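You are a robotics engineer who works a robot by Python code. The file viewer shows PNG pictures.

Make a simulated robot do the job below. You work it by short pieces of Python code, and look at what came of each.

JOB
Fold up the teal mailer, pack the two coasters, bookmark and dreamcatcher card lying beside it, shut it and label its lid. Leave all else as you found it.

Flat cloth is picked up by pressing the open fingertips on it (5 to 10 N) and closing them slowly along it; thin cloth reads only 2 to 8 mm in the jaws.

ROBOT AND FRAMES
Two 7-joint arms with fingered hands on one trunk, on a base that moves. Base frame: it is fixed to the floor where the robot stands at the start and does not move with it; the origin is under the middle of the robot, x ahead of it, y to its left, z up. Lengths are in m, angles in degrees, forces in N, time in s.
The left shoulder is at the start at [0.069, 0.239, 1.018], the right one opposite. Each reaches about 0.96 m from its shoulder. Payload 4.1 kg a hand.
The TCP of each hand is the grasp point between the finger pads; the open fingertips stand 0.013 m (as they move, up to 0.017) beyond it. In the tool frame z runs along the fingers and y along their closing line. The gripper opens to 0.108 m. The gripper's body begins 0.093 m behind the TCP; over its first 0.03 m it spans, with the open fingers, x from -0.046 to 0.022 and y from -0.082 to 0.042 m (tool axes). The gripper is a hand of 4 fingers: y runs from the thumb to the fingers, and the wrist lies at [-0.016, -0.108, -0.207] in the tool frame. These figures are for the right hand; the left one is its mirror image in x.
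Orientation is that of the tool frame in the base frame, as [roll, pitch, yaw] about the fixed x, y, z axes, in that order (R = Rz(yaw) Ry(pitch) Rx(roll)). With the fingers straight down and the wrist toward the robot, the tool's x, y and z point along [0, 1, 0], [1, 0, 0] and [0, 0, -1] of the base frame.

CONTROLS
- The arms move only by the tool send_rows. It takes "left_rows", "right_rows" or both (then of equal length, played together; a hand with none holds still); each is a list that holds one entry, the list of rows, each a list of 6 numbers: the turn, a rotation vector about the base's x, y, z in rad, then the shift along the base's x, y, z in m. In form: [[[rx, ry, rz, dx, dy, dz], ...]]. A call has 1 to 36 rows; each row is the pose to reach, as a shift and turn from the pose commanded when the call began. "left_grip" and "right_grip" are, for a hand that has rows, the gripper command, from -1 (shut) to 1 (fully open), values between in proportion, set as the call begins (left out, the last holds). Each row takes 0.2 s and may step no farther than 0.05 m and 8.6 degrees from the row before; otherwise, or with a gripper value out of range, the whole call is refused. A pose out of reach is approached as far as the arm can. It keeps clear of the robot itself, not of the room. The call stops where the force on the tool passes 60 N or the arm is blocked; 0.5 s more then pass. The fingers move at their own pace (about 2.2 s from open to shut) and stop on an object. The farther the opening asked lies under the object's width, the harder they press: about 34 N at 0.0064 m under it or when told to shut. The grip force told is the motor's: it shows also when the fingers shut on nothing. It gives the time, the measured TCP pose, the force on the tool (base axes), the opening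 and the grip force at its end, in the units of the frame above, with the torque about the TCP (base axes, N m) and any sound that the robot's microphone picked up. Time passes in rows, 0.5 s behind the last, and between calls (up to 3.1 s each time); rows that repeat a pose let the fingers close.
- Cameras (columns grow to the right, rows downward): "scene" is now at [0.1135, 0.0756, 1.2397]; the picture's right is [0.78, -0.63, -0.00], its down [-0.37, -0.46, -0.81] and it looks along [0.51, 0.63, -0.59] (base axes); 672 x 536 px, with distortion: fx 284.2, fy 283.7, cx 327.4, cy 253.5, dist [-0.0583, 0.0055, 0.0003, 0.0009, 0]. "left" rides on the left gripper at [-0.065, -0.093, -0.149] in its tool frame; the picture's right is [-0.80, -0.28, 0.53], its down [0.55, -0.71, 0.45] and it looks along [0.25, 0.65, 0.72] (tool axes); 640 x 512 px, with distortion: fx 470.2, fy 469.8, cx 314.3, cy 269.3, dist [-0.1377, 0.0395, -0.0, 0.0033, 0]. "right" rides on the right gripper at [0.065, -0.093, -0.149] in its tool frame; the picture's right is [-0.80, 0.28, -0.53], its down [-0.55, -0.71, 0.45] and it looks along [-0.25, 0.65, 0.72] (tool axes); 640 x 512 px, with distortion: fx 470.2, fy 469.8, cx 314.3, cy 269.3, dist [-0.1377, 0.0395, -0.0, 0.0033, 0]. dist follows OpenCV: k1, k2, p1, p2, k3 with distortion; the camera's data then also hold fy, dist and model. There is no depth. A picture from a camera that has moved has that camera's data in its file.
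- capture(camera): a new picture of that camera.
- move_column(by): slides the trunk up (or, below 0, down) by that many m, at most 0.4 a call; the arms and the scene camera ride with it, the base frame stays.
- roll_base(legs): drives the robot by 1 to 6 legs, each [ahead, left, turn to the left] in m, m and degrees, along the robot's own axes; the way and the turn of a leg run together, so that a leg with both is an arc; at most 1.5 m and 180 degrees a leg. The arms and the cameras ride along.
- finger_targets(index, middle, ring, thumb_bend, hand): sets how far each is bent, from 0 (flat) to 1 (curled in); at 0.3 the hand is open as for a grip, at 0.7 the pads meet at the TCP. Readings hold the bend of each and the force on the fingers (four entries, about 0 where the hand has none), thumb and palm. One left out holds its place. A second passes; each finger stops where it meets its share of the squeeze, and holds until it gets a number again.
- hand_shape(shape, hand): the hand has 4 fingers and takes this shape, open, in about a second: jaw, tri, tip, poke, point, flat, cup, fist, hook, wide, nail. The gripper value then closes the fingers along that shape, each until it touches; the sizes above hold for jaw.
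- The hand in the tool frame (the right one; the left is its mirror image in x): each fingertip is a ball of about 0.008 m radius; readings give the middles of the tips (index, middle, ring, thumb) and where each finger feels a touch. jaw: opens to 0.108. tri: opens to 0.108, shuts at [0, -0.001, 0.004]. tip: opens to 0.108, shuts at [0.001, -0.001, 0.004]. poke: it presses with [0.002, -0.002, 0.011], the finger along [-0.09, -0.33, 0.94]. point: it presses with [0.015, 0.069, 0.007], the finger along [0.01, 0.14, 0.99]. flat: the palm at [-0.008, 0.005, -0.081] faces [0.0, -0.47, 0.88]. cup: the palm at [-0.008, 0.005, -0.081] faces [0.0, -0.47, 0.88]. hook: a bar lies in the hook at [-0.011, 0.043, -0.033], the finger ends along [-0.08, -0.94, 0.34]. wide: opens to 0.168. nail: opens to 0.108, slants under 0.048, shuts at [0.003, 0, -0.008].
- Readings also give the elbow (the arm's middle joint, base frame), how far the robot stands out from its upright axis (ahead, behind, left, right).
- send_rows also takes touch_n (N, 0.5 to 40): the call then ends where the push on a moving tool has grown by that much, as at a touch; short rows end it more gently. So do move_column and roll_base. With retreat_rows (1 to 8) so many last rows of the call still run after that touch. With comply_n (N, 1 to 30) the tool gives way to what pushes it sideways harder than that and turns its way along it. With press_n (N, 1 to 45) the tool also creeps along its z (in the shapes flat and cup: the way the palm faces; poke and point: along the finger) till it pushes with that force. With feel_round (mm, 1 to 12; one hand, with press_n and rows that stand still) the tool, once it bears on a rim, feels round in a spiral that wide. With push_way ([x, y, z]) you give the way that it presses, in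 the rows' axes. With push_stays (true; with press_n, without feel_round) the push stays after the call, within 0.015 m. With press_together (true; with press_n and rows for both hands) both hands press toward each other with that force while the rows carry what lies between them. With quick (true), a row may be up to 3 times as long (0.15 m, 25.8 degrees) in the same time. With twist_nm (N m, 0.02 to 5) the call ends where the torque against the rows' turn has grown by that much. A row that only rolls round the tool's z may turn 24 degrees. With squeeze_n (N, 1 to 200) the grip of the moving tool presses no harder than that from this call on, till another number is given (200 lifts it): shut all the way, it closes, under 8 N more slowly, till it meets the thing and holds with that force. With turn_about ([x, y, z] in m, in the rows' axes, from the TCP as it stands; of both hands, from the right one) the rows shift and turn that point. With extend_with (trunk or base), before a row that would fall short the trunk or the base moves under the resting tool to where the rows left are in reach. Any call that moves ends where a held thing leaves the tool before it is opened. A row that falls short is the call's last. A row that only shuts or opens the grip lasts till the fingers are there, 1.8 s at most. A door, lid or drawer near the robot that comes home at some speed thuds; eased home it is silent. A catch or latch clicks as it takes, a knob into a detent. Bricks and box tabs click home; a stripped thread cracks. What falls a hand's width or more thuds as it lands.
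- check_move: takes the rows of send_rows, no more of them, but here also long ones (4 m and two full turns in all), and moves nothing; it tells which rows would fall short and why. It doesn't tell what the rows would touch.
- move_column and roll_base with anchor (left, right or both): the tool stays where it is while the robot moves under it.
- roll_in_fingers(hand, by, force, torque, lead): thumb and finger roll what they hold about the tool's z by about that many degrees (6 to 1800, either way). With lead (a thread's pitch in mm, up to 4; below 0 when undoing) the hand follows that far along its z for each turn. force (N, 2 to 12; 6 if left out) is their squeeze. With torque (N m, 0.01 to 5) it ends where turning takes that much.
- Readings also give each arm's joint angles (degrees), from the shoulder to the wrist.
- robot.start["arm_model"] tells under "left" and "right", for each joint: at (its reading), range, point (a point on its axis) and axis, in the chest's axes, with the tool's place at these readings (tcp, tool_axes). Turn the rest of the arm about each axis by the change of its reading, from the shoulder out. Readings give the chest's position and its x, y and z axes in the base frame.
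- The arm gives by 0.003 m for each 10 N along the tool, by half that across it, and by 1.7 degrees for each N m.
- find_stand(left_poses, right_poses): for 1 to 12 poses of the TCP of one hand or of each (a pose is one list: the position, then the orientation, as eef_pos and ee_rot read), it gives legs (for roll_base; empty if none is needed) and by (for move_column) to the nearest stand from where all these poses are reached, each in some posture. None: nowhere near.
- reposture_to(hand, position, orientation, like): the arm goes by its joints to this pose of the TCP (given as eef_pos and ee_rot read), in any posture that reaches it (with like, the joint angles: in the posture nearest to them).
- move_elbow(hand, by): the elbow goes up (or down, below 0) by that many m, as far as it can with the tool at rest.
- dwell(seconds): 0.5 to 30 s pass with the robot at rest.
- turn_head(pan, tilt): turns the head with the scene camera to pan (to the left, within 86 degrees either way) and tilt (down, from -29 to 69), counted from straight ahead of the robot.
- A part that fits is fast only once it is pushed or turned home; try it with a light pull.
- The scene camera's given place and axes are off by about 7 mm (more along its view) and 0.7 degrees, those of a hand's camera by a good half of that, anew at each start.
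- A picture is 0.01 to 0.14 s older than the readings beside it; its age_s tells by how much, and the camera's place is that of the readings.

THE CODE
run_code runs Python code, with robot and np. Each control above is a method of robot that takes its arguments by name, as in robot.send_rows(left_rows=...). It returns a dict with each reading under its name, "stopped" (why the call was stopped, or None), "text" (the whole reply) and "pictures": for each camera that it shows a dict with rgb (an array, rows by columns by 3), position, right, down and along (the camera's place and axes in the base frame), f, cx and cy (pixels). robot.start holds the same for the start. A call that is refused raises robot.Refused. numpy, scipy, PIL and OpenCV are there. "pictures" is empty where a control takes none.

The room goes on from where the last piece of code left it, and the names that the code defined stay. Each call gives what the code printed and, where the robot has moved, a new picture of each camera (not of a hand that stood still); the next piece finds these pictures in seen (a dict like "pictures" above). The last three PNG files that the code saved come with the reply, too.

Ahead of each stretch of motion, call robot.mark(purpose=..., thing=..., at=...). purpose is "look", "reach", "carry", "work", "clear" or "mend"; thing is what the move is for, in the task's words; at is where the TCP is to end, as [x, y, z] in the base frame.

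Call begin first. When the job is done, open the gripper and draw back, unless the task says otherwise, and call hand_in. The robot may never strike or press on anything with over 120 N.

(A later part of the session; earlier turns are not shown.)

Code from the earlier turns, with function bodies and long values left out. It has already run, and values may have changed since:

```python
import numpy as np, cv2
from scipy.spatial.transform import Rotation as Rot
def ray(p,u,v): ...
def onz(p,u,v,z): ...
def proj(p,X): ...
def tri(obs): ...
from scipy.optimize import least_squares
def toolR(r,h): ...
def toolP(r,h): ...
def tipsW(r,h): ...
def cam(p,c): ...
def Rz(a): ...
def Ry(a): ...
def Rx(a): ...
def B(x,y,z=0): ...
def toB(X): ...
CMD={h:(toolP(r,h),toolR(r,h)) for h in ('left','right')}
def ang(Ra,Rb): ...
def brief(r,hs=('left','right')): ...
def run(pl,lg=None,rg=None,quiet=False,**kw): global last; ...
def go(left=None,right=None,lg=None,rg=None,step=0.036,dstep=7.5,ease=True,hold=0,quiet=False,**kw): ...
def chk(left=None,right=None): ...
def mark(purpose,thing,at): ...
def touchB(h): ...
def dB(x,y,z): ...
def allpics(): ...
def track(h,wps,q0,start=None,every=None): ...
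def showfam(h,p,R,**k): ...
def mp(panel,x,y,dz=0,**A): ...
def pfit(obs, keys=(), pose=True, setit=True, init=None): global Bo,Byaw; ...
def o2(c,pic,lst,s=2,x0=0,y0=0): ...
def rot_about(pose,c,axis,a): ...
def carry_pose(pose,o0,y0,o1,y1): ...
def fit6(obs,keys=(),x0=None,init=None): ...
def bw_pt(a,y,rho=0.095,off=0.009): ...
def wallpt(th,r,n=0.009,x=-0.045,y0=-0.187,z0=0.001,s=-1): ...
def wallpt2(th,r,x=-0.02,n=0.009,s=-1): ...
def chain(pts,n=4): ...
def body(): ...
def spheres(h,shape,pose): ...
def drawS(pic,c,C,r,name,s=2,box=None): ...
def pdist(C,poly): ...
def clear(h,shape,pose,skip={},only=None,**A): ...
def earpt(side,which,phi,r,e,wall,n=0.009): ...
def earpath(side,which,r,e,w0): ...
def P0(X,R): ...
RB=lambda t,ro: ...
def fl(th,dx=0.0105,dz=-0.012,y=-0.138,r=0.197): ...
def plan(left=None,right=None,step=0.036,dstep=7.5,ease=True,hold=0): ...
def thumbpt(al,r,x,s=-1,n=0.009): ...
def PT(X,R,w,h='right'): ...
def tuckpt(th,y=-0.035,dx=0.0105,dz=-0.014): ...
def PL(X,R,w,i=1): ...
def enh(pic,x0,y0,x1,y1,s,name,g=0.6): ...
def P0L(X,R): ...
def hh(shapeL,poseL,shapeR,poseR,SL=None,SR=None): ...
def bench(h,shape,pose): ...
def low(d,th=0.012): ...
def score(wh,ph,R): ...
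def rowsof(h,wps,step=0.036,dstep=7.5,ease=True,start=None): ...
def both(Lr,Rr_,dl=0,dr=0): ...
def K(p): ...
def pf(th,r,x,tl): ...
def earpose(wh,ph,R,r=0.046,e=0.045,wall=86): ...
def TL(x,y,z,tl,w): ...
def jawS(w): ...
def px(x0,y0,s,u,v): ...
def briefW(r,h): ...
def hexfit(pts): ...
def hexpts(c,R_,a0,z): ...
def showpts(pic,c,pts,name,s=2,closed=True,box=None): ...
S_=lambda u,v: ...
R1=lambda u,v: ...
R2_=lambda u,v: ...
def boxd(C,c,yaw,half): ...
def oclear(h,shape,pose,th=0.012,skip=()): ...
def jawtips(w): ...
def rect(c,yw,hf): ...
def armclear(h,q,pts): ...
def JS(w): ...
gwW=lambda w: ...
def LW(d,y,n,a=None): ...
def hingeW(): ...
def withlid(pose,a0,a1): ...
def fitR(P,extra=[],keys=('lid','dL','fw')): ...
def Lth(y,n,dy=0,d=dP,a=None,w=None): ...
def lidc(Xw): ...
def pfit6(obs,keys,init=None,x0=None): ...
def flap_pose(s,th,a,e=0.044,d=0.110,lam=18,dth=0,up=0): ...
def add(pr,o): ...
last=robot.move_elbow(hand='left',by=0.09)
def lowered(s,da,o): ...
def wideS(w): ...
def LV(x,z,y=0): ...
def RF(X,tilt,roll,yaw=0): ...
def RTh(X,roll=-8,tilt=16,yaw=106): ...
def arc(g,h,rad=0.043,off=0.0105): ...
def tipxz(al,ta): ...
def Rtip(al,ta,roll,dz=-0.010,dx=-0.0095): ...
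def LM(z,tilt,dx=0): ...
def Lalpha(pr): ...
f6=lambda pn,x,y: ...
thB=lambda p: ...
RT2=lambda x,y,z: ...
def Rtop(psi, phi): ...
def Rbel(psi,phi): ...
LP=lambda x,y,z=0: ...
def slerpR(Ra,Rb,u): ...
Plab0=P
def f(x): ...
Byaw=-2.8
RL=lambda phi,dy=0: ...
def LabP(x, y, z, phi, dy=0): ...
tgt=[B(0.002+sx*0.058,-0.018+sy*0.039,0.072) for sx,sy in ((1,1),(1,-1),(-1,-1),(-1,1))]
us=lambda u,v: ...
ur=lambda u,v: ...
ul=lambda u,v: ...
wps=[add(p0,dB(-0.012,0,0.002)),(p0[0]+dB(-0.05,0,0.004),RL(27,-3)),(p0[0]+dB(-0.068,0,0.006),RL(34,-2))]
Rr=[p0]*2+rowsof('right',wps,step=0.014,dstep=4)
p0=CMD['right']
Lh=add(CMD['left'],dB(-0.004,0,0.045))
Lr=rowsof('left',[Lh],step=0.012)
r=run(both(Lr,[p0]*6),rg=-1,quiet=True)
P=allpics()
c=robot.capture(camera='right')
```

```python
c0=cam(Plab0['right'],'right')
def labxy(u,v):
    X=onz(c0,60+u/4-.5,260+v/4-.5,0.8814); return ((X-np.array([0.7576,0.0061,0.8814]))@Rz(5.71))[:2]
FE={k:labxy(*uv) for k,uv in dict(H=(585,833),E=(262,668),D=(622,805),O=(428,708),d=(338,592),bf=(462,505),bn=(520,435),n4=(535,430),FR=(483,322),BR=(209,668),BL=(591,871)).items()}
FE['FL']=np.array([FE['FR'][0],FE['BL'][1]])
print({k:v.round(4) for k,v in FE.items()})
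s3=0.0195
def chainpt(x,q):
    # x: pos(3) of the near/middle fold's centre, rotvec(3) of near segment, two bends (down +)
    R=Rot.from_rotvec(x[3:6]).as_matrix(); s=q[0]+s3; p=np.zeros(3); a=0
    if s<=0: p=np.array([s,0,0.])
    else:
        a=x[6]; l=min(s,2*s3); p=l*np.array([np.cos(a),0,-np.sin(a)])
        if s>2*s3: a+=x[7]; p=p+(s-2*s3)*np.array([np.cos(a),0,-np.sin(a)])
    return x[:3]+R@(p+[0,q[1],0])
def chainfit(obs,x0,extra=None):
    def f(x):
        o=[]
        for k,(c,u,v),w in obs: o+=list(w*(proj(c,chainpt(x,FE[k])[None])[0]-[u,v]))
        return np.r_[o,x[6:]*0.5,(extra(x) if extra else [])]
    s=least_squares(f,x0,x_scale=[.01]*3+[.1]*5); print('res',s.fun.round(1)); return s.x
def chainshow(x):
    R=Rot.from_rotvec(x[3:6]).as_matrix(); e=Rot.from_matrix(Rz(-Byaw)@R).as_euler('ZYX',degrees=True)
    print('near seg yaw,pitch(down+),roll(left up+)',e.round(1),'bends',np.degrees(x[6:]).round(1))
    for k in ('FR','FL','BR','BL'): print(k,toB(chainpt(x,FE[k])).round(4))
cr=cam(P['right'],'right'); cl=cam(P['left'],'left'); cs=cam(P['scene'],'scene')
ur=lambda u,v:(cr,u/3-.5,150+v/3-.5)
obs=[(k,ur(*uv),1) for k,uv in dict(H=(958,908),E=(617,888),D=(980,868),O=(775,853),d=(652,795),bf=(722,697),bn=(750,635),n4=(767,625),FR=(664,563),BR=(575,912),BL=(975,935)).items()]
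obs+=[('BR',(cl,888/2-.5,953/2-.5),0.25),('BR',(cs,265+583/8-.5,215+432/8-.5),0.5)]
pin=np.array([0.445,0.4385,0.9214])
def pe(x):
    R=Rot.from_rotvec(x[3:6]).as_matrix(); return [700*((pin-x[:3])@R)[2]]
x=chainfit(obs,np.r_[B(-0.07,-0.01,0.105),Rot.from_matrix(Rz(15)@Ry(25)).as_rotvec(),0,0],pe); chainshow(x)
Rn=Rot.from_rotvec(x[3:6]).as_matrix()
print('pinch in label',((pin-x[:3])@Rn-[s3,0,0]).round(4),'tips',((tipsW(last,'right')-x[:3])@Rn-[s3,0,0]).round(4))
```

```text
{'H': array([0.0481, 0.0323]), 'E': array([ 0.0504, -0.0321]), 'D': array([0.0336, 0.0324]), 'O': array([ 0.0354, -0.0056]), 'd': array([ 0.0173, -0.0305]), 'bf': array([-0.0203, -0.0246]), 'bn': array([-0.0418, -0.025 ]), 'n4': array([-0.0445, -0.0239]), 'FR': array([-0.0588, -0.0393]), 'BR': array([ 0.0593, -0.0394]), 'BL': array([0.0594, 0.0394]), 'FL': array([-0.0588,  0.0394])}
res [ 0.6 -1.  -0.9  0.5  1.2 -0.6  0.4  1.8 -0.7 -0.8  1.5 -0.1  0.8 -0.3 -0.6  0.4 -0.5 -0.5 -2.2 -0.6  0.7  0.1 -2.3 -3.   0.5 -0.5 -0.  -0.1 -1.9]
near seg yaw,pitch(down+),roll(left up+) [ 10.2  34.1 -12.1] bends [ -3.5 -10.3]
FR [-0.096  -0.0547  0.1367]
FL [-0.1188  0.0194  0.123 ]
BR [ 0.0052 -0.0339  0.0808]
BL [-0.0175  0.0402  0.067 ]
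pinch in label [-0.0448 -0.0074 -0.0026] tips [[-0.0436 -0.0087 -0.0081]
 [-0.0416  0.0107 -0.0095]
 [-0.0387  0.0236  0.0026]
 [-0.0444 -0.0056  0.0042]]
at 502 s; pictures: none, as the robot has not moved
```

```python
Rt,pt=toolR(last,'right'),toolP(last,'right')
RlT=Rt.T@Rn; pinT=(pin-pt)@Rt     # label frame and pinch in the tool frame
def LabQ(x,y,z,pitch,yaw=0,roll=0):
    R=Rz(Byaw+yaw)@Ry(pitch)@Rx(roll)@RlT.T
    return (B(x,y,z)-R@pinT,R)
print(Ry(30).round(2),Rx(30).round(2), toB(pin))
chk0=LabQ(*toB(pin),34.1,10.2,-12.1); print(ang(chk0[1],Rt),np.linalg.norm(chk0[0]-pt))
hov=LabQ(-0.028,-0.025,0.136,24,-1,1)
wps=[LabQ(-0.085,-0.021,0.136,28,7,-7),hov]
track('right',wps+[LabQ(-0.036,-0.025,0.110,32,-1,1)],last['right_joint angles'],start=CMD['right'])
for p in rowsof('right',wps,step=0.014,dstep=4)+[LabQ(-0.036,-0.025,0.110,32,-1,1)]: print(toB(p[0]).round(3),clear('right',JS(0.0),p,only=['lid','fw']),hh(JS(0.056),CMD['left'],JS(0),p))
chk(right=wps)
```

```text
[[ 0.87  0.    0.5 ]
 [ 0.    1.    0.  ]
 [-0.5   0.    0.87]] [[ 1.    0.    0.  ]
 [ 0.    0.87 -0.5 ]
 [ 0.    0.5   0.87]] [-0.0952 -0.0234  0.1212]
0.07628772338383971 7.471015124938892e-06
[-0.087 -0.016  0.138] [  54.   21.  -93.  125.   29. -103.  -50.] err 0.0000 elbow [0.41 0.15 1.13] wrist [0.33 0.48 1.14]
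[-0.029 -0.02   0.139] [ 53.  23. -88. 119.  25. -98. -46.] err 0.0000 elbow [0.4  0.14 1.13] wrist [0.39 0.48 1.13]
[-0.036 -0.02   0.113] [ 51.  23. -86. 116.  32. -94. -48.] err 0.0000 elbow [0.4  0.13 1.13] wrist [0.41 0.47 1.12]
[-0.095 -0.017  0.128] {'fw': (0.044, 13), 'lid': (0.0469, 12)} (0.121, 36, 36)
[-0.092 -0.016  0.135] {'fw': (0.0478, 14), 'lid': (0.051, 13)} (0.119, 36, 36)
[-0.087 -0.016  0.138] {'fw': (0.0475, 15), 'lid': (0.0507, 15)} (0.115, 36, 36)
[-0.08  -0.016  0.138] {'fw': (0.0439, 15), 'lid': (0.0468, 15)} (0.108, 36, 36)
[-0.069 -0.016  0.139] {'fw': (0.0398, 3), 'lid': (0.0425, 3)} (0.098, 36, 36)
[-0.055 -0.017  0.139] {'fw': (0.0369, 3), 'lid': (0.0387, 3)} (0.083, 36, 12)
[-0.038 -0.019  0.139] {'fw': (0.034, 6), 'lid': (0.036, 6)} (0.066, 36, 12)
[-0.029 -0.02   0.139] {'fw': (0.0325, 7), 'lid': (0.0344, 7)} (0.057, 36, 12)
[-0.036 -0.02   0.113] {'fw': (0.014, 6), 'lid': (0.0152, 3)} (0.063, 36, 36)
every row is in reach
right fingertips at the last pose, as now bent (base frame): [[0.306, 0.593, 0.928], [0.302, 0.612, 0.926], [0.305, 0.627, 0.937], [0.31, 0.598, 0.94]]
at 502 s; pictures: scene
```

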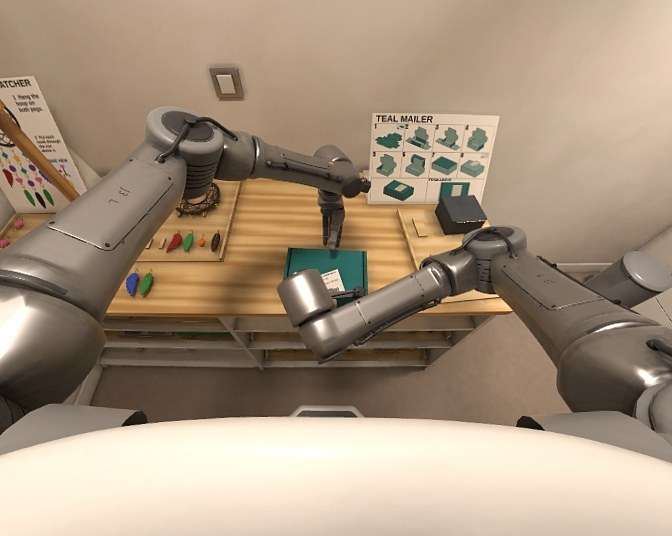

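```python
hov=LabQ(-0.028,-0.025,0.138,22,-1,1)
wps=[LabQ(-0.086,-0.022,0.139,26,7,-7),hov]
mark('mend','label',hov[0])
r=go(right=wps,step=0.014,dstep=4,quiet=True); briefW(r,'right')
P=allpics()
showpts(P['right'],'right',[tgt],'r.png',s=3,box=(0,150,460,512))
showpts(P['left'],'left',[tgt],'l.png',s=2)
showpts(P['scene'],'scene',[tgt],'s.png',s=8,box=(265,215,385,320))
```

```text
t 503.8 stopped: None | heard None
right W [0.5105 0.4382 0.9391] F [ 0.5 -0.6  0.7] w 0.0008 gf 6.4 ff [3.9, 0.6, 0.1, 0.1, 4.7, 0.1] err [-0.8 -0.7 -1.8] 0.9 q [52.7, 22.6, -89.2, 119.4, 23.5, -98.6, -44.3]
  tips [[0.5093, 0.4311, 0.9317], [0.5129, 0.4506, 0.9278], [0.5217, 0.4633, 0.9407], [0.5143, 0.4344, 0.9426]]
  touch [[0.5116, 0.4312, 0.9365], [0.5162, 0.4499, 0.9353], None, [0.511, 0.4337, 0.9372]]
at 504 s; pictures: scene, right, r.png, l.png, s.png
```

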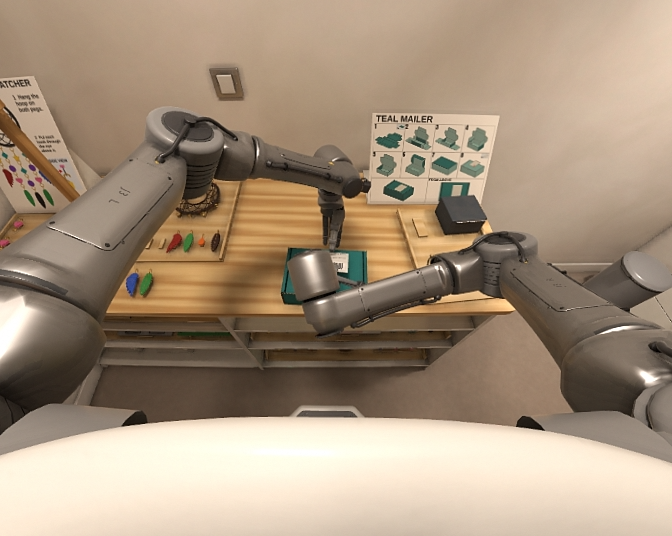

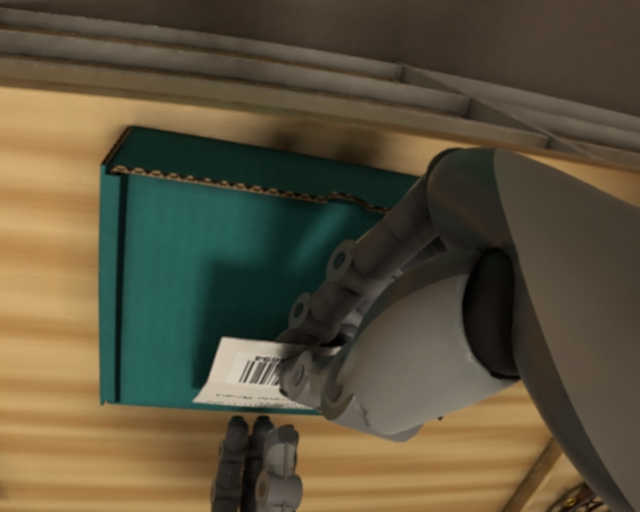

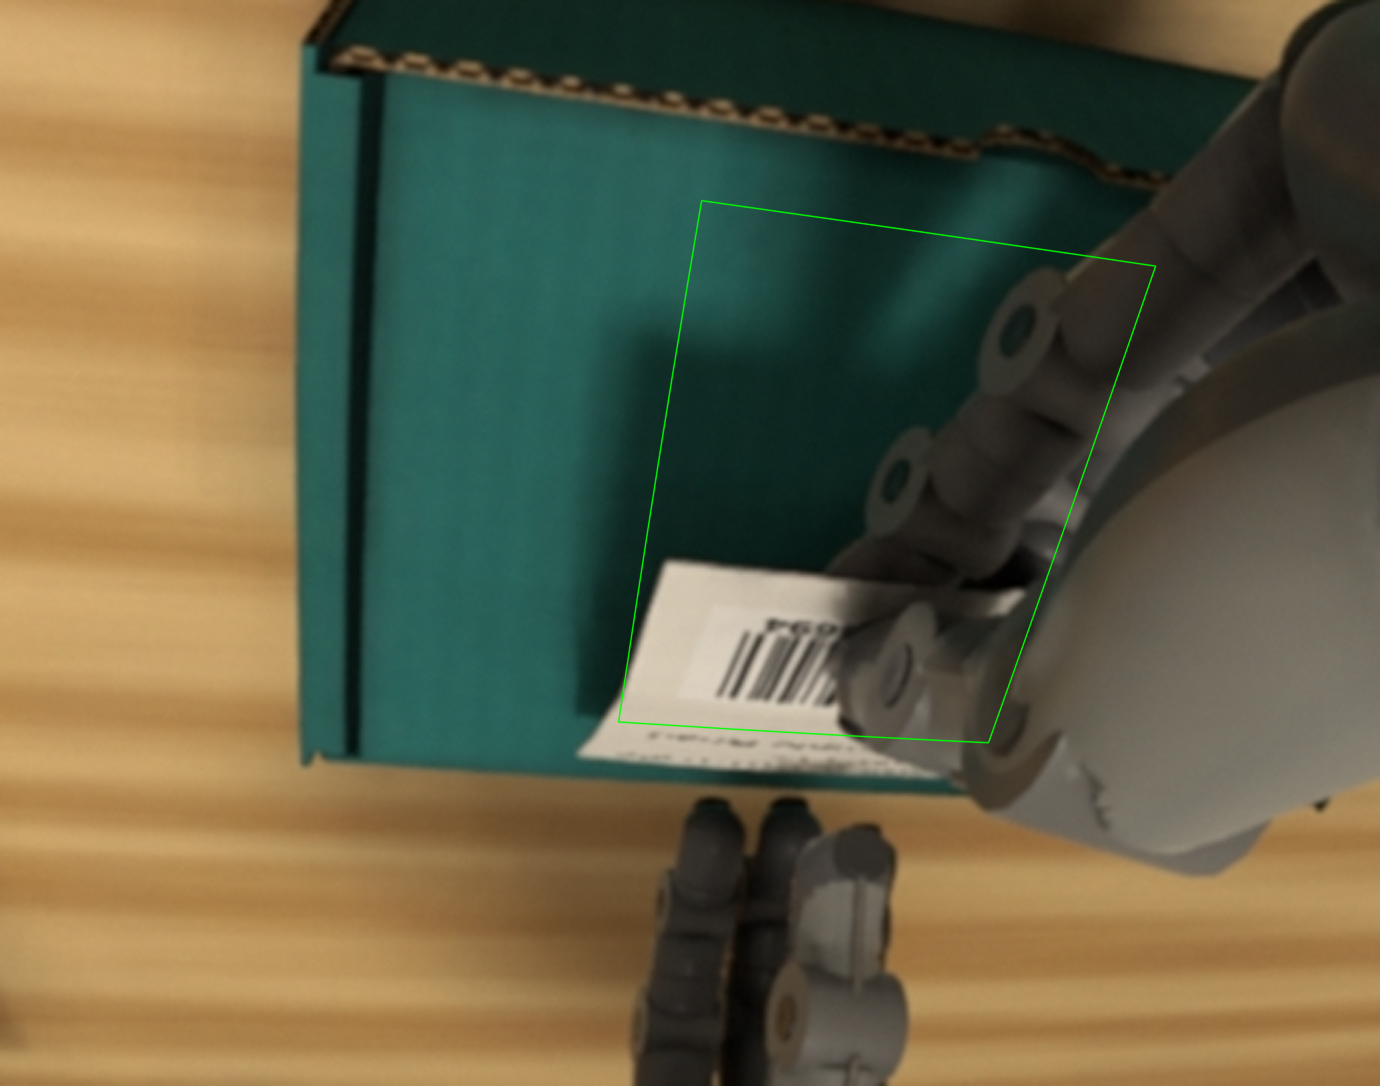

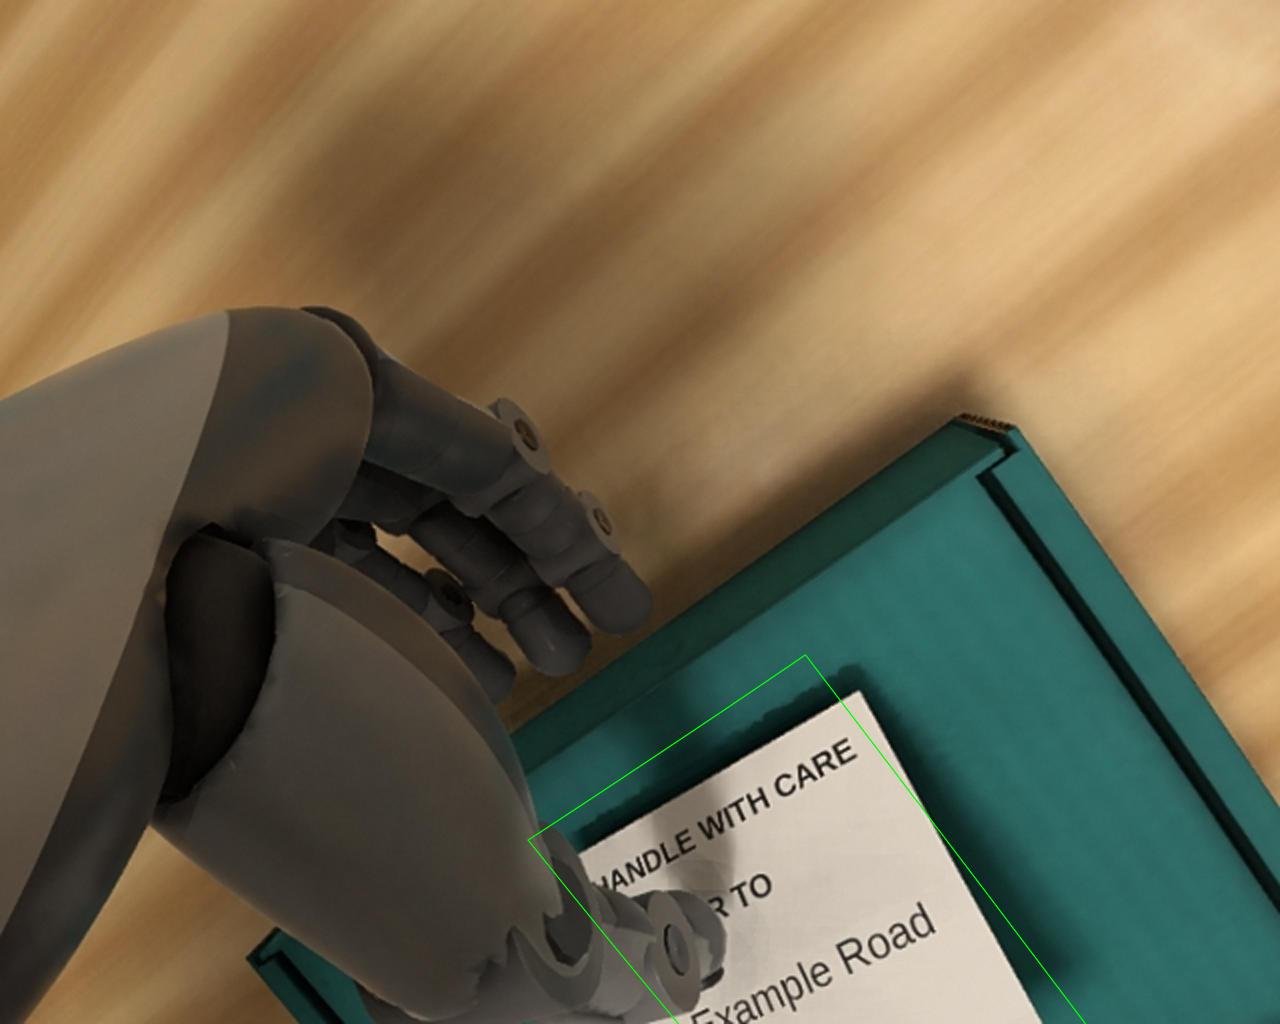

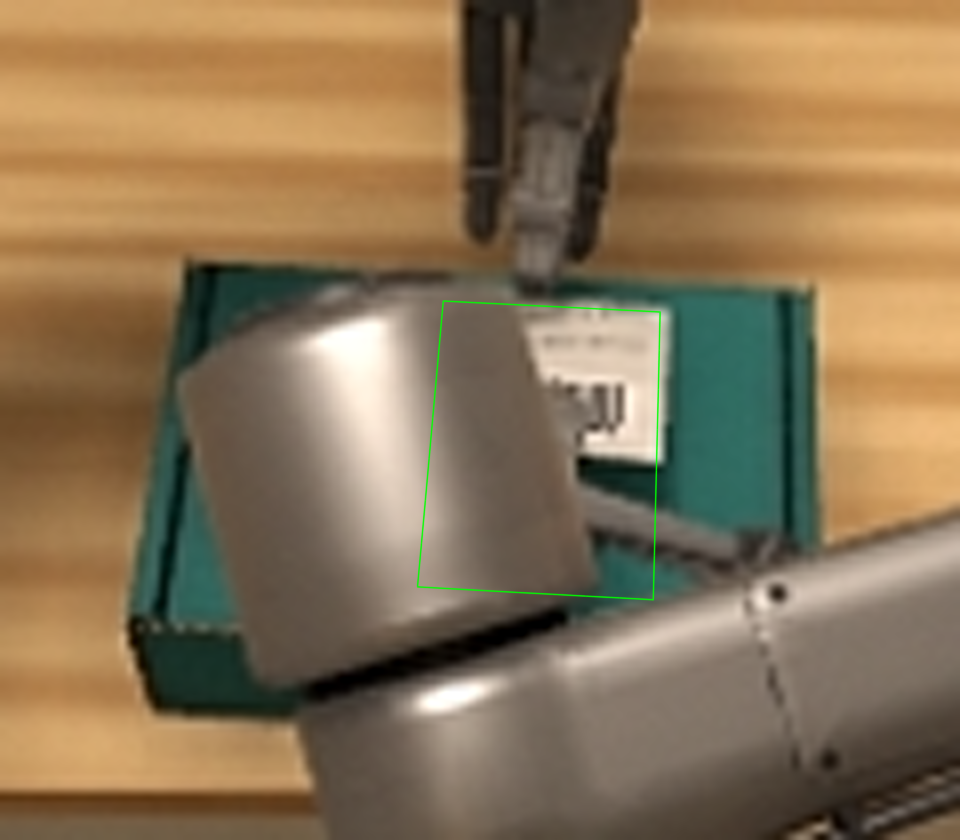

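```python
cr=cam(P['right'],'right'); cl=cam(P['left'],'left'); cs=cam(P['scene'],'scene')
ur=lambda u,v:(cr,u/3-.5,150+v/3-.5); ul=lambda u,v:(cl,u/2-.5,v/2-.5)
X,e=tri([ur(578,754),ul(861,690)]); print('BR',toB(X).round(4),e)
X2,e=tri([ur(648,737),ul(934,918)]); print('d',toB(X2).round(4),e)
X3,e=tri([ur(357,757),ul(978,475)]); print('lidBR',toB(X3).round(4),e)
def pl_n(a,b): n=np.cross(ray(*a),ray(*b)); return n/np.linalg.norm(n)
d=np.cross(pl_n(ur(578,754),ur(940,777)),pl_n(ul(861,690),ul(580,853))); d=d/np.linalg.norm(d); d=d@Rz(Byaw); d*=np.sign(d[1]); print('far edge dir',d.round(3))
d=np.cross(pl_n(ur(357,757),ur(960,795)),pl_n(ul(978,475),ul(530,768))); d=d/np.linalg.norm(d); d=d@Rz(Byaw); d*=np.sign(d[1]); print('lid edge dir',d.round(3))
print('pinch',toB(np.array([0.5113,0.4325,0.9368])))
```

```text
BR [ 0.0522 -0.0647  0.0887] [0.0002 0.0002]
d [ 0.0195 -0.0554  0.1144] [0.0001 0.0001]
lidBR [ 0.0705 -0.1065  0.0765] [0.0007 0.0007]
far edge dir [ 0.04   0.999 -0.023]
lid edge dir [ 0.029  0.999 -0.017]
pinch [-0.0287 -0.0261  0.1366]
at 504 s; pictures: none, as the robot has not moved
```

```python
wps=[LabQ(-0.0235,-0.021,0.1265,22,-0.5,1),LabQ(-0.030,-0.021,0.114,28,-0.5,1),LabQ(-0.0355,-0.021,0.105,34,-0.5,1)]
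Rr=rowsof('right',wps,step=0.005,dstep=2.5)
print([clear('right',JS(w),wps[-1],only=['lid','fw']) for w in (0,0.014,0.024)])
lth=toB(tipsW(last,'left')[3]); print(lth)
Lh=add(CMD['left'],dB(0.038-lth[0],-0.018-lth[1],0.098-lth[2]))
Lr=rowsof('left',[Lh],step=0.008)
print(len(Rr),len(Lr),hh(JS(0.056),Lh,JS(0),wps[-1]),clear('left',JS(0.056),add(Lh,dB(0,0,-0.022)),only=['bw']))
mark('mend','label',wps[-1][0])
r=run(both(Lr,Rr,dl=max(0,len(Rr)-len(Lr))))
P=allpics()
showpts(P['right'],'right',[tgt],'r.png',s=3,box=(0,150,460,512))
showpts(P['left'],'left',[tgt],'l.png',s=3,box=(220,180,640,512))
```

```text
[{'fw': (0.0105, 5), 'lid': (0.011, 3)}, {'fw': (0.0072, 5), 'lid': (0.0077, 3)}, {'fw': (0.0051, 5), 'lid': (0.0052, 3)}]
[ 0.0459 -0.0165  0.1171]
9 4 (0.055, 36, 36) {'bw': (0.0049, 0)}
t 506.1 stopped: None
left B [ 0.065  -0.0218  0.0775] F_B [ 0.8  0.2 -0.2] w 0.0551 gf 0.0 ff [0.0, 0.0, 0.0, 0.0, 0.1, 0.0] err [-1.3 -0.7  0.1] 0.1
   tipsB [[0.0868, -0.0303, 0.0502], [0.0876, -0.0138, 0.0483], [0.091, 0.0046, 0.0521], [0.0374, -0.0177, 0.099]] q [80.5, 16.1, -103.2, 67.8, 99.8, -61.7, 59.6]
right B [-0.0355 -0.0158  0.1062] F_B [ 0.4 -0.8 -0.4] w 0.0 gf 7.5 ff [4.2, 0.7, 0.1, 0.0, 4.9, 0.0] err [ 0.3  0.  -1.6] 0.9
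   tipsB [[-0.0379, -0.0231, 0.0983], [-0.0345, -0.0031, 0.0954], [-0.0252, 0.0086, 0.1059], [-0.0309, -0.0193, 0.1088]] q [51.9, 22.7, -85.1, 115.5, 35.6, -93.0, -49.5]
  * right_touch [[0.0067, -0.0009, 0.0042], [-0.0111, 0.0063, 0.0033], None, [0.0045, 0.0003, 0.0043]]
  * left joints allow a turn about the tool's z of [60.0, -50.0]
  * right joints allow a turn about the tool's z of [180.0, -160.0]
  * stops so far 2, the hardest at 64 N
at 506 s; pictures: scene, right, left, r.png, l.png
```

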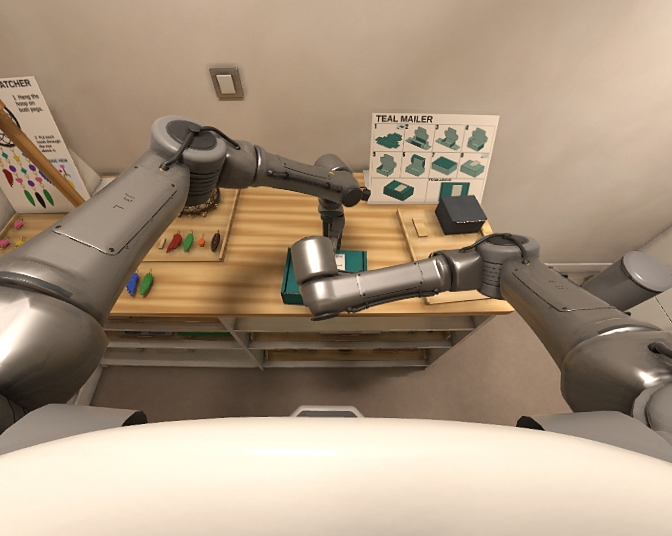

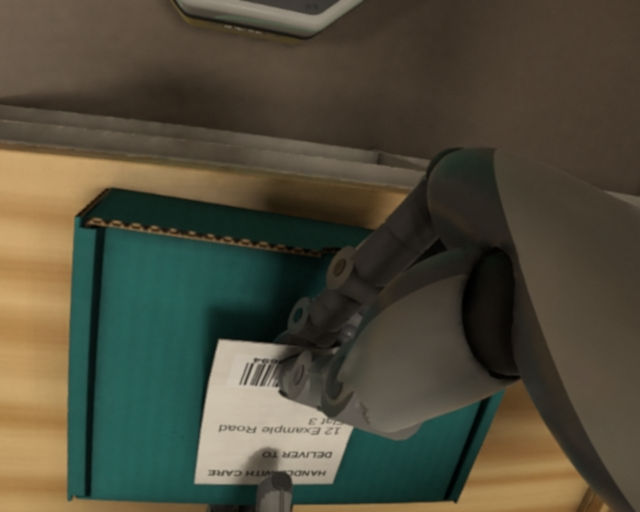

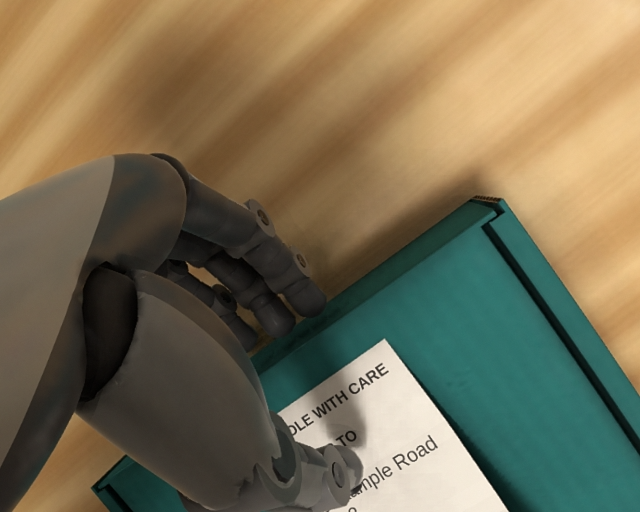

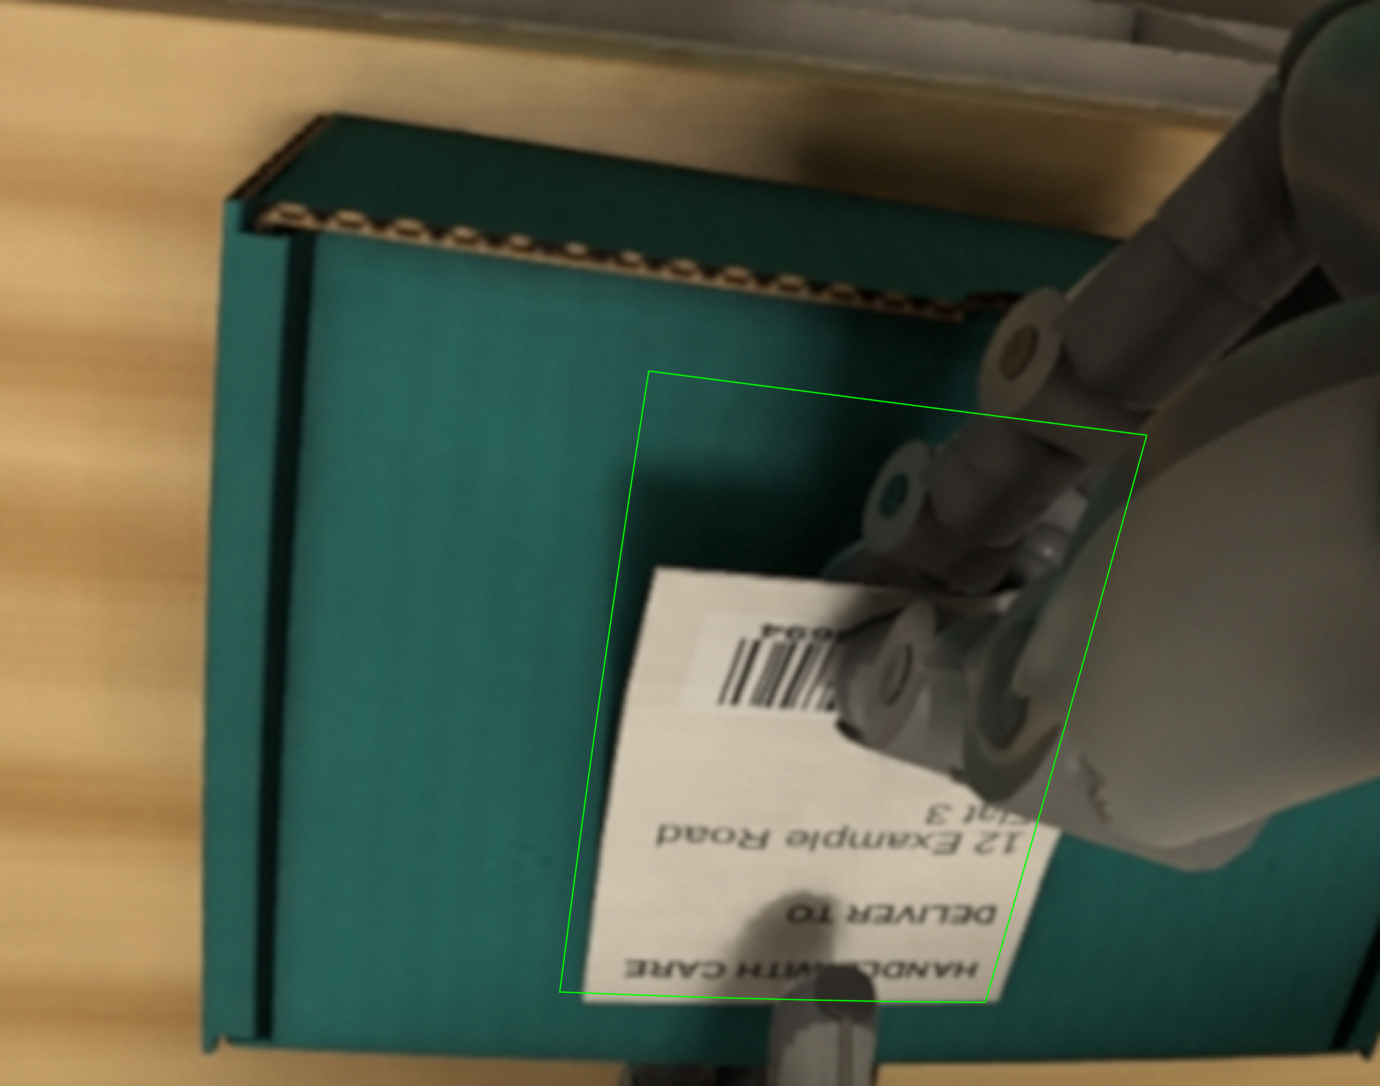

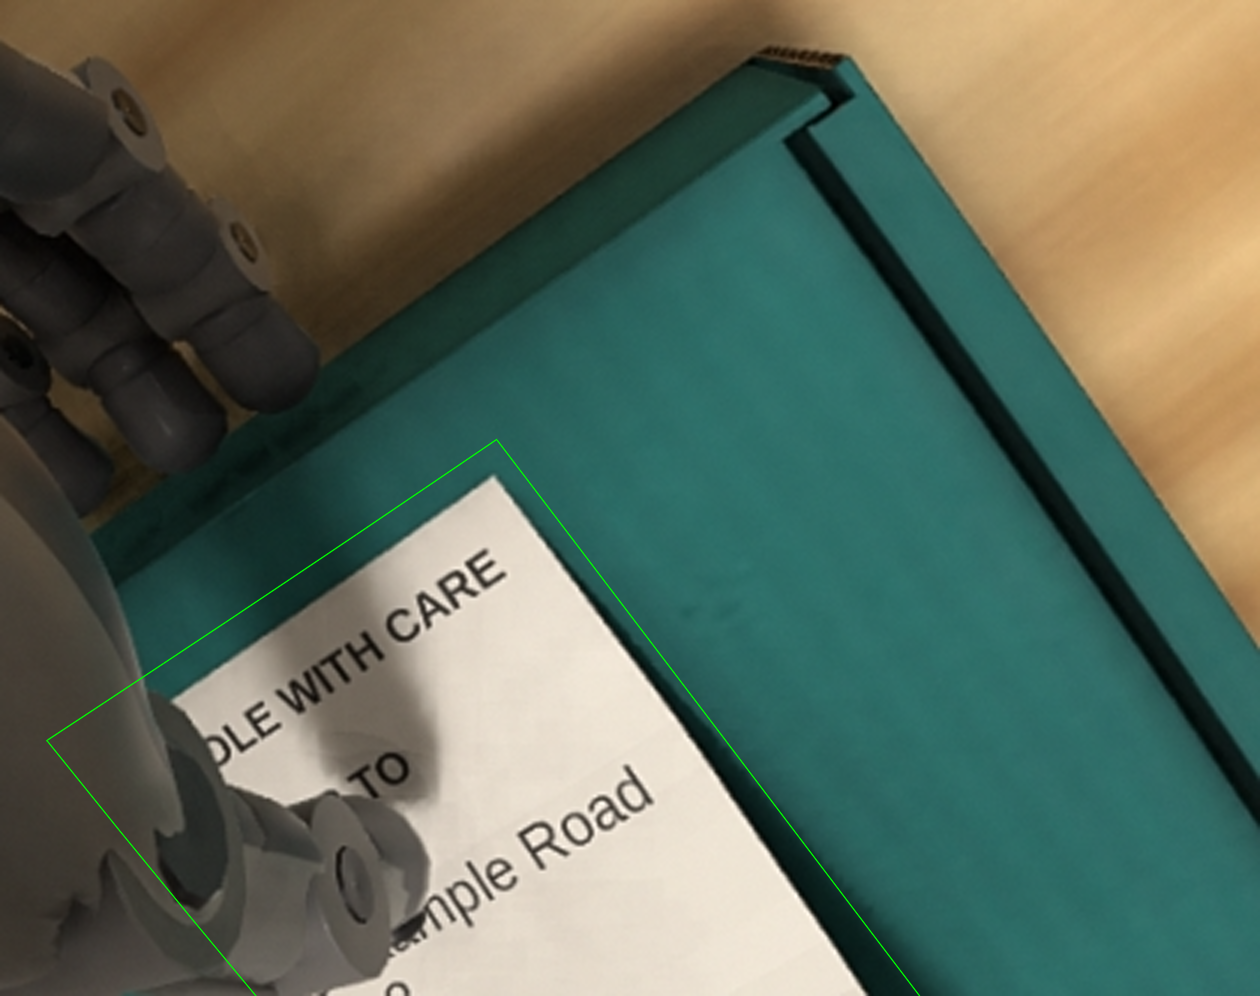

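```python
L2=add(CMD['left'],dB(0.001,0.001,-0.031))
mark('work','label',L2[0])
r=go(left=[L2],step=0.005,ease=False,touch_n=11)
brief(r,('right',)); print(touchB('left'),r.get('heard'))
P=allpics()
showpts(P['right'],'right',[tgt],'r.png',s=3,box=(0,150,460,512))
showpts(P['left'],'left',[tgt],'l.png',s=3,box=(220,180,640,512))
```

```text
t 508.0 stopped: None
left B [ 0.0693 -0.021   0.05  ] F_B [ 2.6 -1.9  9.4] w 0.0607 gf 0.0 ff [0.0, 0.1, 0.0, 0.1, 9.4, 0.1] err [ 2.1 -1.1  3.6] 0.3
   tipsB [[0.091, -0.0294, 0.0226], [0.0918, -0.0129, 0.0208], [0.0952, 0.0055, 0.0246], [0.0384, -0.0157, 0.0777]] q [77.8, 12.9, -103.7, 61.2, 100.2, -61.3, 56.1]
  * left_touch [None, None, None, [0.0035, -0.0368, 0.0071]]
  * right_touch [[0.0071, -0.0011, 0.0044], [-0.012, 0.0067, 0.0026], None, [0.004, 0.0003, 0.0041]]
  * left joints allow a turn about the tool's z of [50.0, -40.0]
  * stops so far 2, the hardest at 64 N
t 508.0 stopped: None
right B [-0.0364 -0.0162  0.1044] F_B [-0.8 -0.1 -0.2] w 0.0 gf 7.0 ff [4.1, 0.9, 0.0, 0.0, 5.2, 0.0] err [-0.6 -0.4 -3.4] 1.0
   tipsB [[-0.0388, -0.0236, 0.0965], [-0.0354, -0.0036, 0.0936], [-0.0261, 0.0082, 0.1041], [-0.0318, -0.0197, 0.107]] q [51.8, 22.6, -85.2, 115.4, 35.5, -93.0, -49.4]
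  * left_touch [None, None, None, [0.0035, -0.0368, 0.0071]]
  * right_touch [[0.0071, -0.0011, 0.0044], [-0.012, 0.0067, 0.0026], None, [0.004, 0.0003, 0.0041]]
  * left joints allow a turn about the tool's z of [50.0, -40.0]
  * stops so far 2, the hardest at 64 N
[None, None, None, [0.0383, -0.0165, 0.0708]] None
at 508 s; pictures: scene, left, r.png, l.png
```

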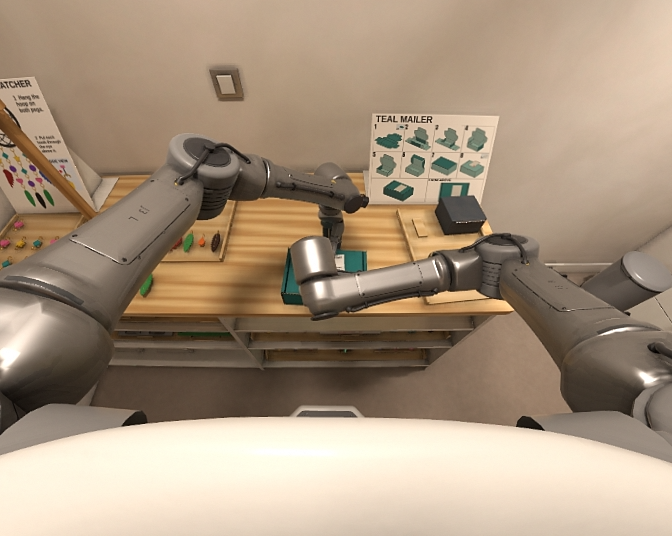

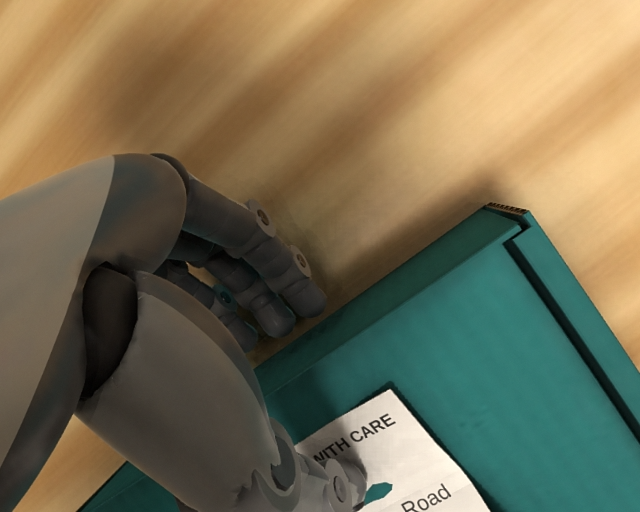

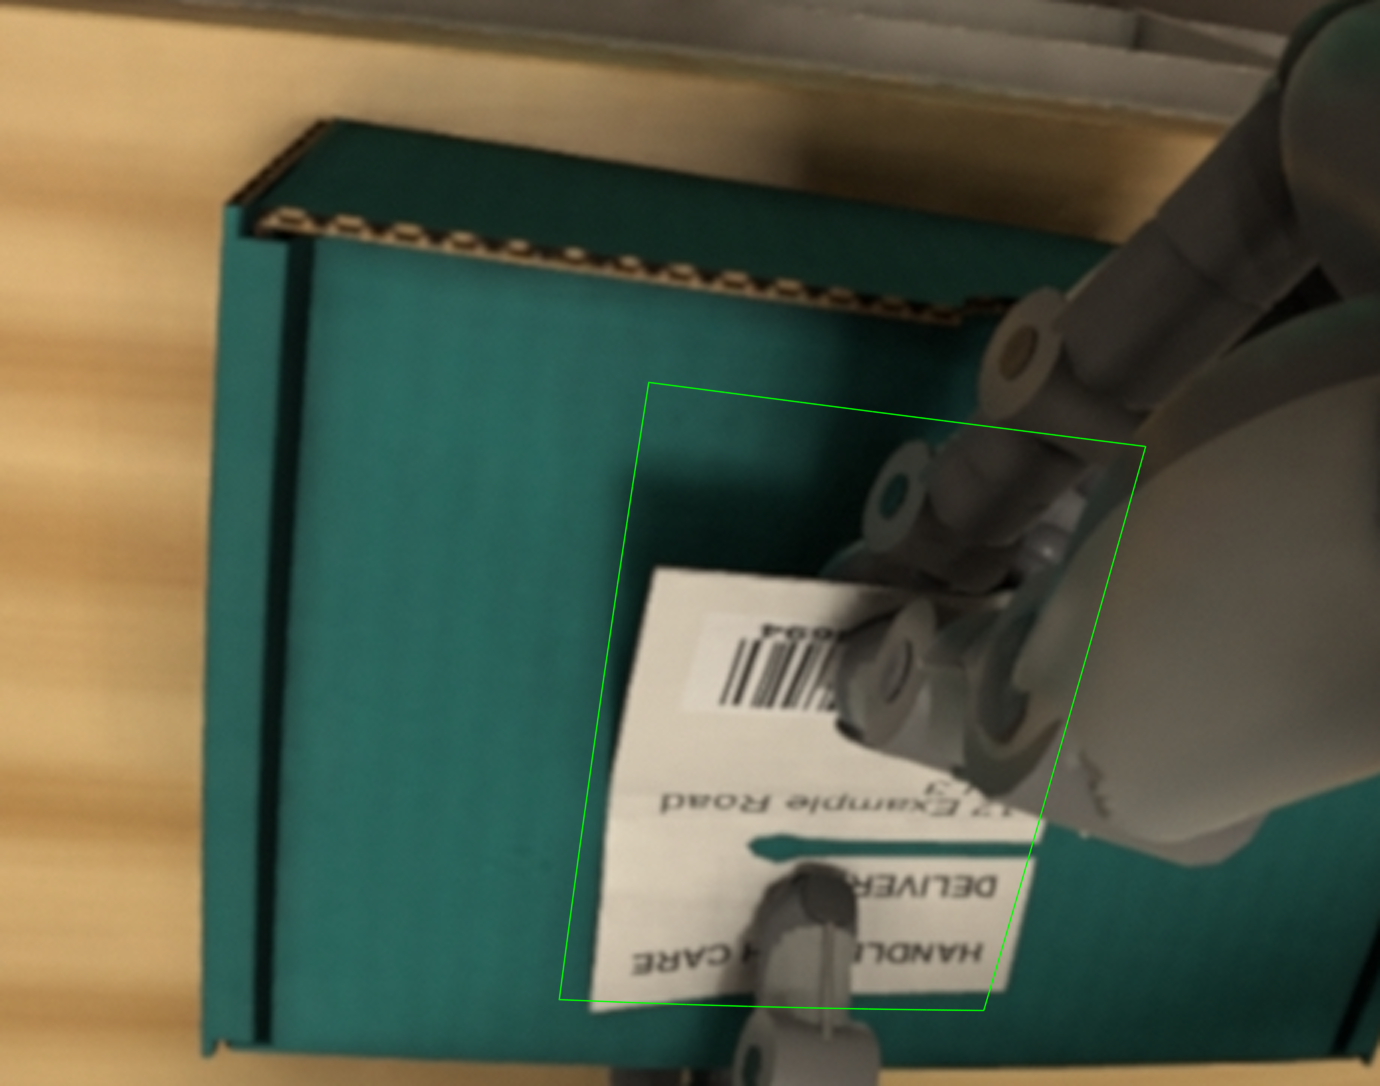

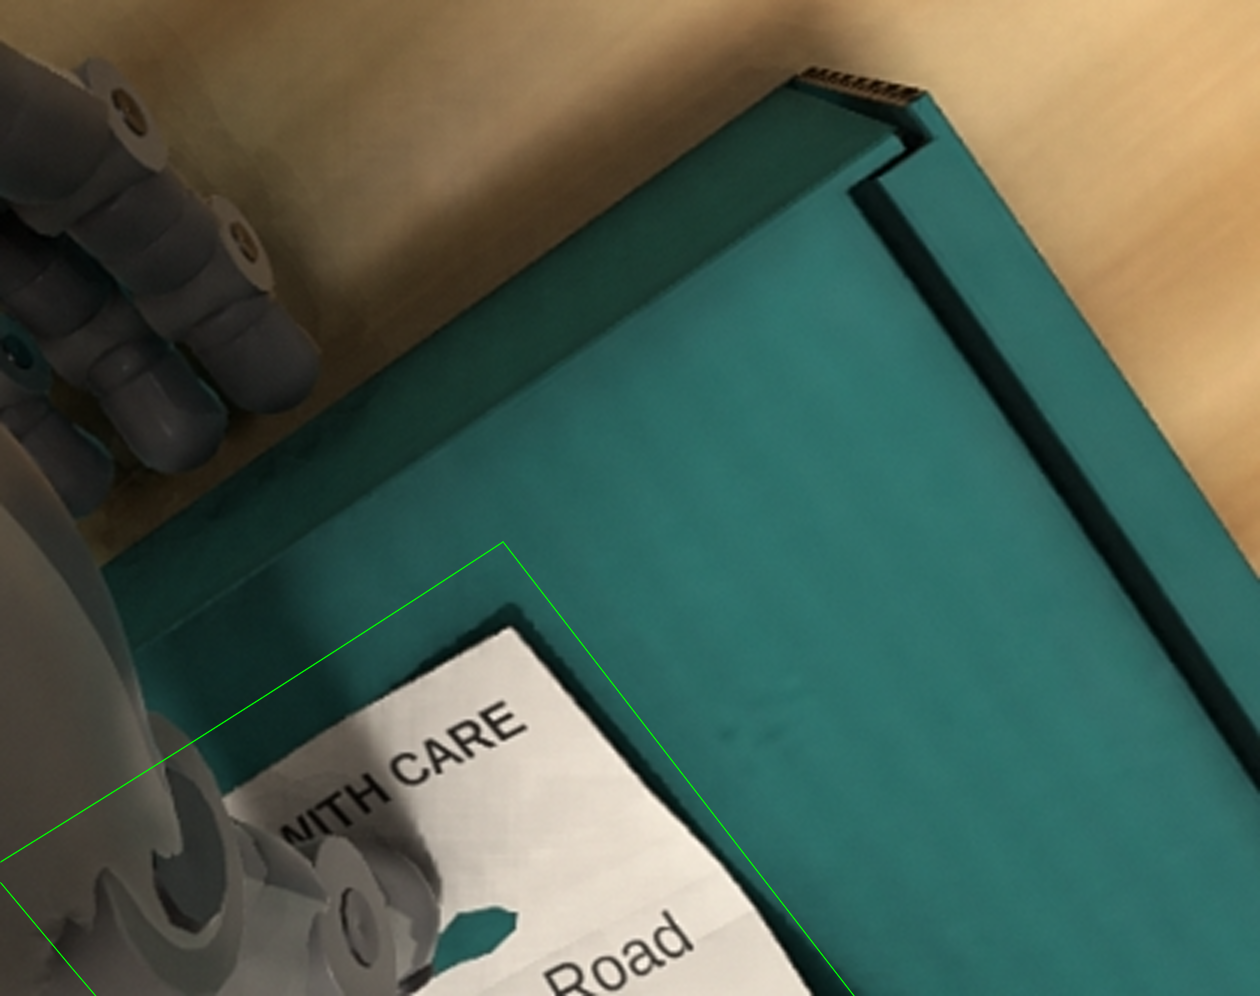

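```python
p0=add(CMD['right'],dB(0,0,0.002))
mark('clear','label',p0[0]+dB(-0.06,0,0.006))
r=run({'right':[p0]*3},rg=gwW(0.018),quiet=True); briefW(r,'right')
r=go(right=[add(p0,dB(-0.026,0,0.001))],step=0.005,ease=False,touch_n=4,quiet=True); briefW(r,'right'); brief(r,('left',))
P=allpics()
showpts(P['right'],'right',[tgt],'r.png',s=3,box=(0,150,460,512))
showpts(P['left'],'left',[tgt],'l.png',s=3,box=(220,180,640,512))
```

```text
t 509.1 stopped: None | heard None
right W [0.5054 0.4405 0.9063] F [ 7.3 -0.2 -4.1] w 0.019 gf 0.1 ff [0.8, 0.7, 0.1, 0.0, 0.0, 0.0] err [ 0.7 -2.7 -3.7] 0.9 q [52.0, 22.8, -85.0, 115.4, 35.7, -93.0, -49.6]
  tips [[0.4962, 0.4384, 0.8905], [0.5018, 0.4556, 0.8889], [0.5121, 0.4692, 0.8997], [0.5148, 0.4343, 0.9161]]
  touch [[0.4988, 0.4384, 0.8969], [0.505, 0.4546, 0.8943], None, None]
t 510.3 stopped: stopped in row 3 (right hand): the force on the tool changed by as much as was asked; the commanded pose now lies on the row's line, as far along as the tool got | heard None
right W [0.5011 0.4427 0.9078] F [-0.1 -0.6  0.3] w 0.022 gf 0.1 ff [0.0, 0.0, 0.0, 0.0, 0.0, 0.1] err [-0.  -0.1  0.1] 0.0 q [51.9, 22.6, -85.2, 115.7, 35.5, -93.4, -49.1]
  tips [[0.4902, 0.4404, 0.8909], [0.4981, 0.4574, 0.8902], [0.5047, 0.4728, 0.898], [0.5125, 0.4344, 0.9195]]
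  touch []
t 510.3 stopped: stopped in row 3 (right hand): the force on the tool changed by as much as was asked; the commanded pose now lies on the row's line, as far along as the tool got
left B [ 0.0657 -0.0212  0.0538] F_B [-5.1  1.3 11.4] w 0.0538 gf 0.0 ff [0.1, 0.0, 0.1, 0.0, 11.9, 0.0] err [-1.6 -1.1  7.4] 0.9
   tipsB [[0.087, -0.0297, 0.0261], [0.0878, -0.0132, 0.0243], [0.0912, 0.0052, 0.028], [0.0388, -0.0172, 0.0759]] q [77.9, 12.9, -103.3, 61.2, 100.8, -62.2, 55.6]
  * left_touch [None, None, None, [0.0033, -0.0307, 0.0071]]
  * right joints allow a turn about the tool's z of [180.0, -160.0]
  * stops so far 2, the hardest at 64 N
  * stopped in row 3 (right hand) the force on the tool changed by as much as was asked; the commanded pose now lies on the row's line, as far along as the tool got
at 510 s; pictures: scene, right, left, r.png, l.png
```

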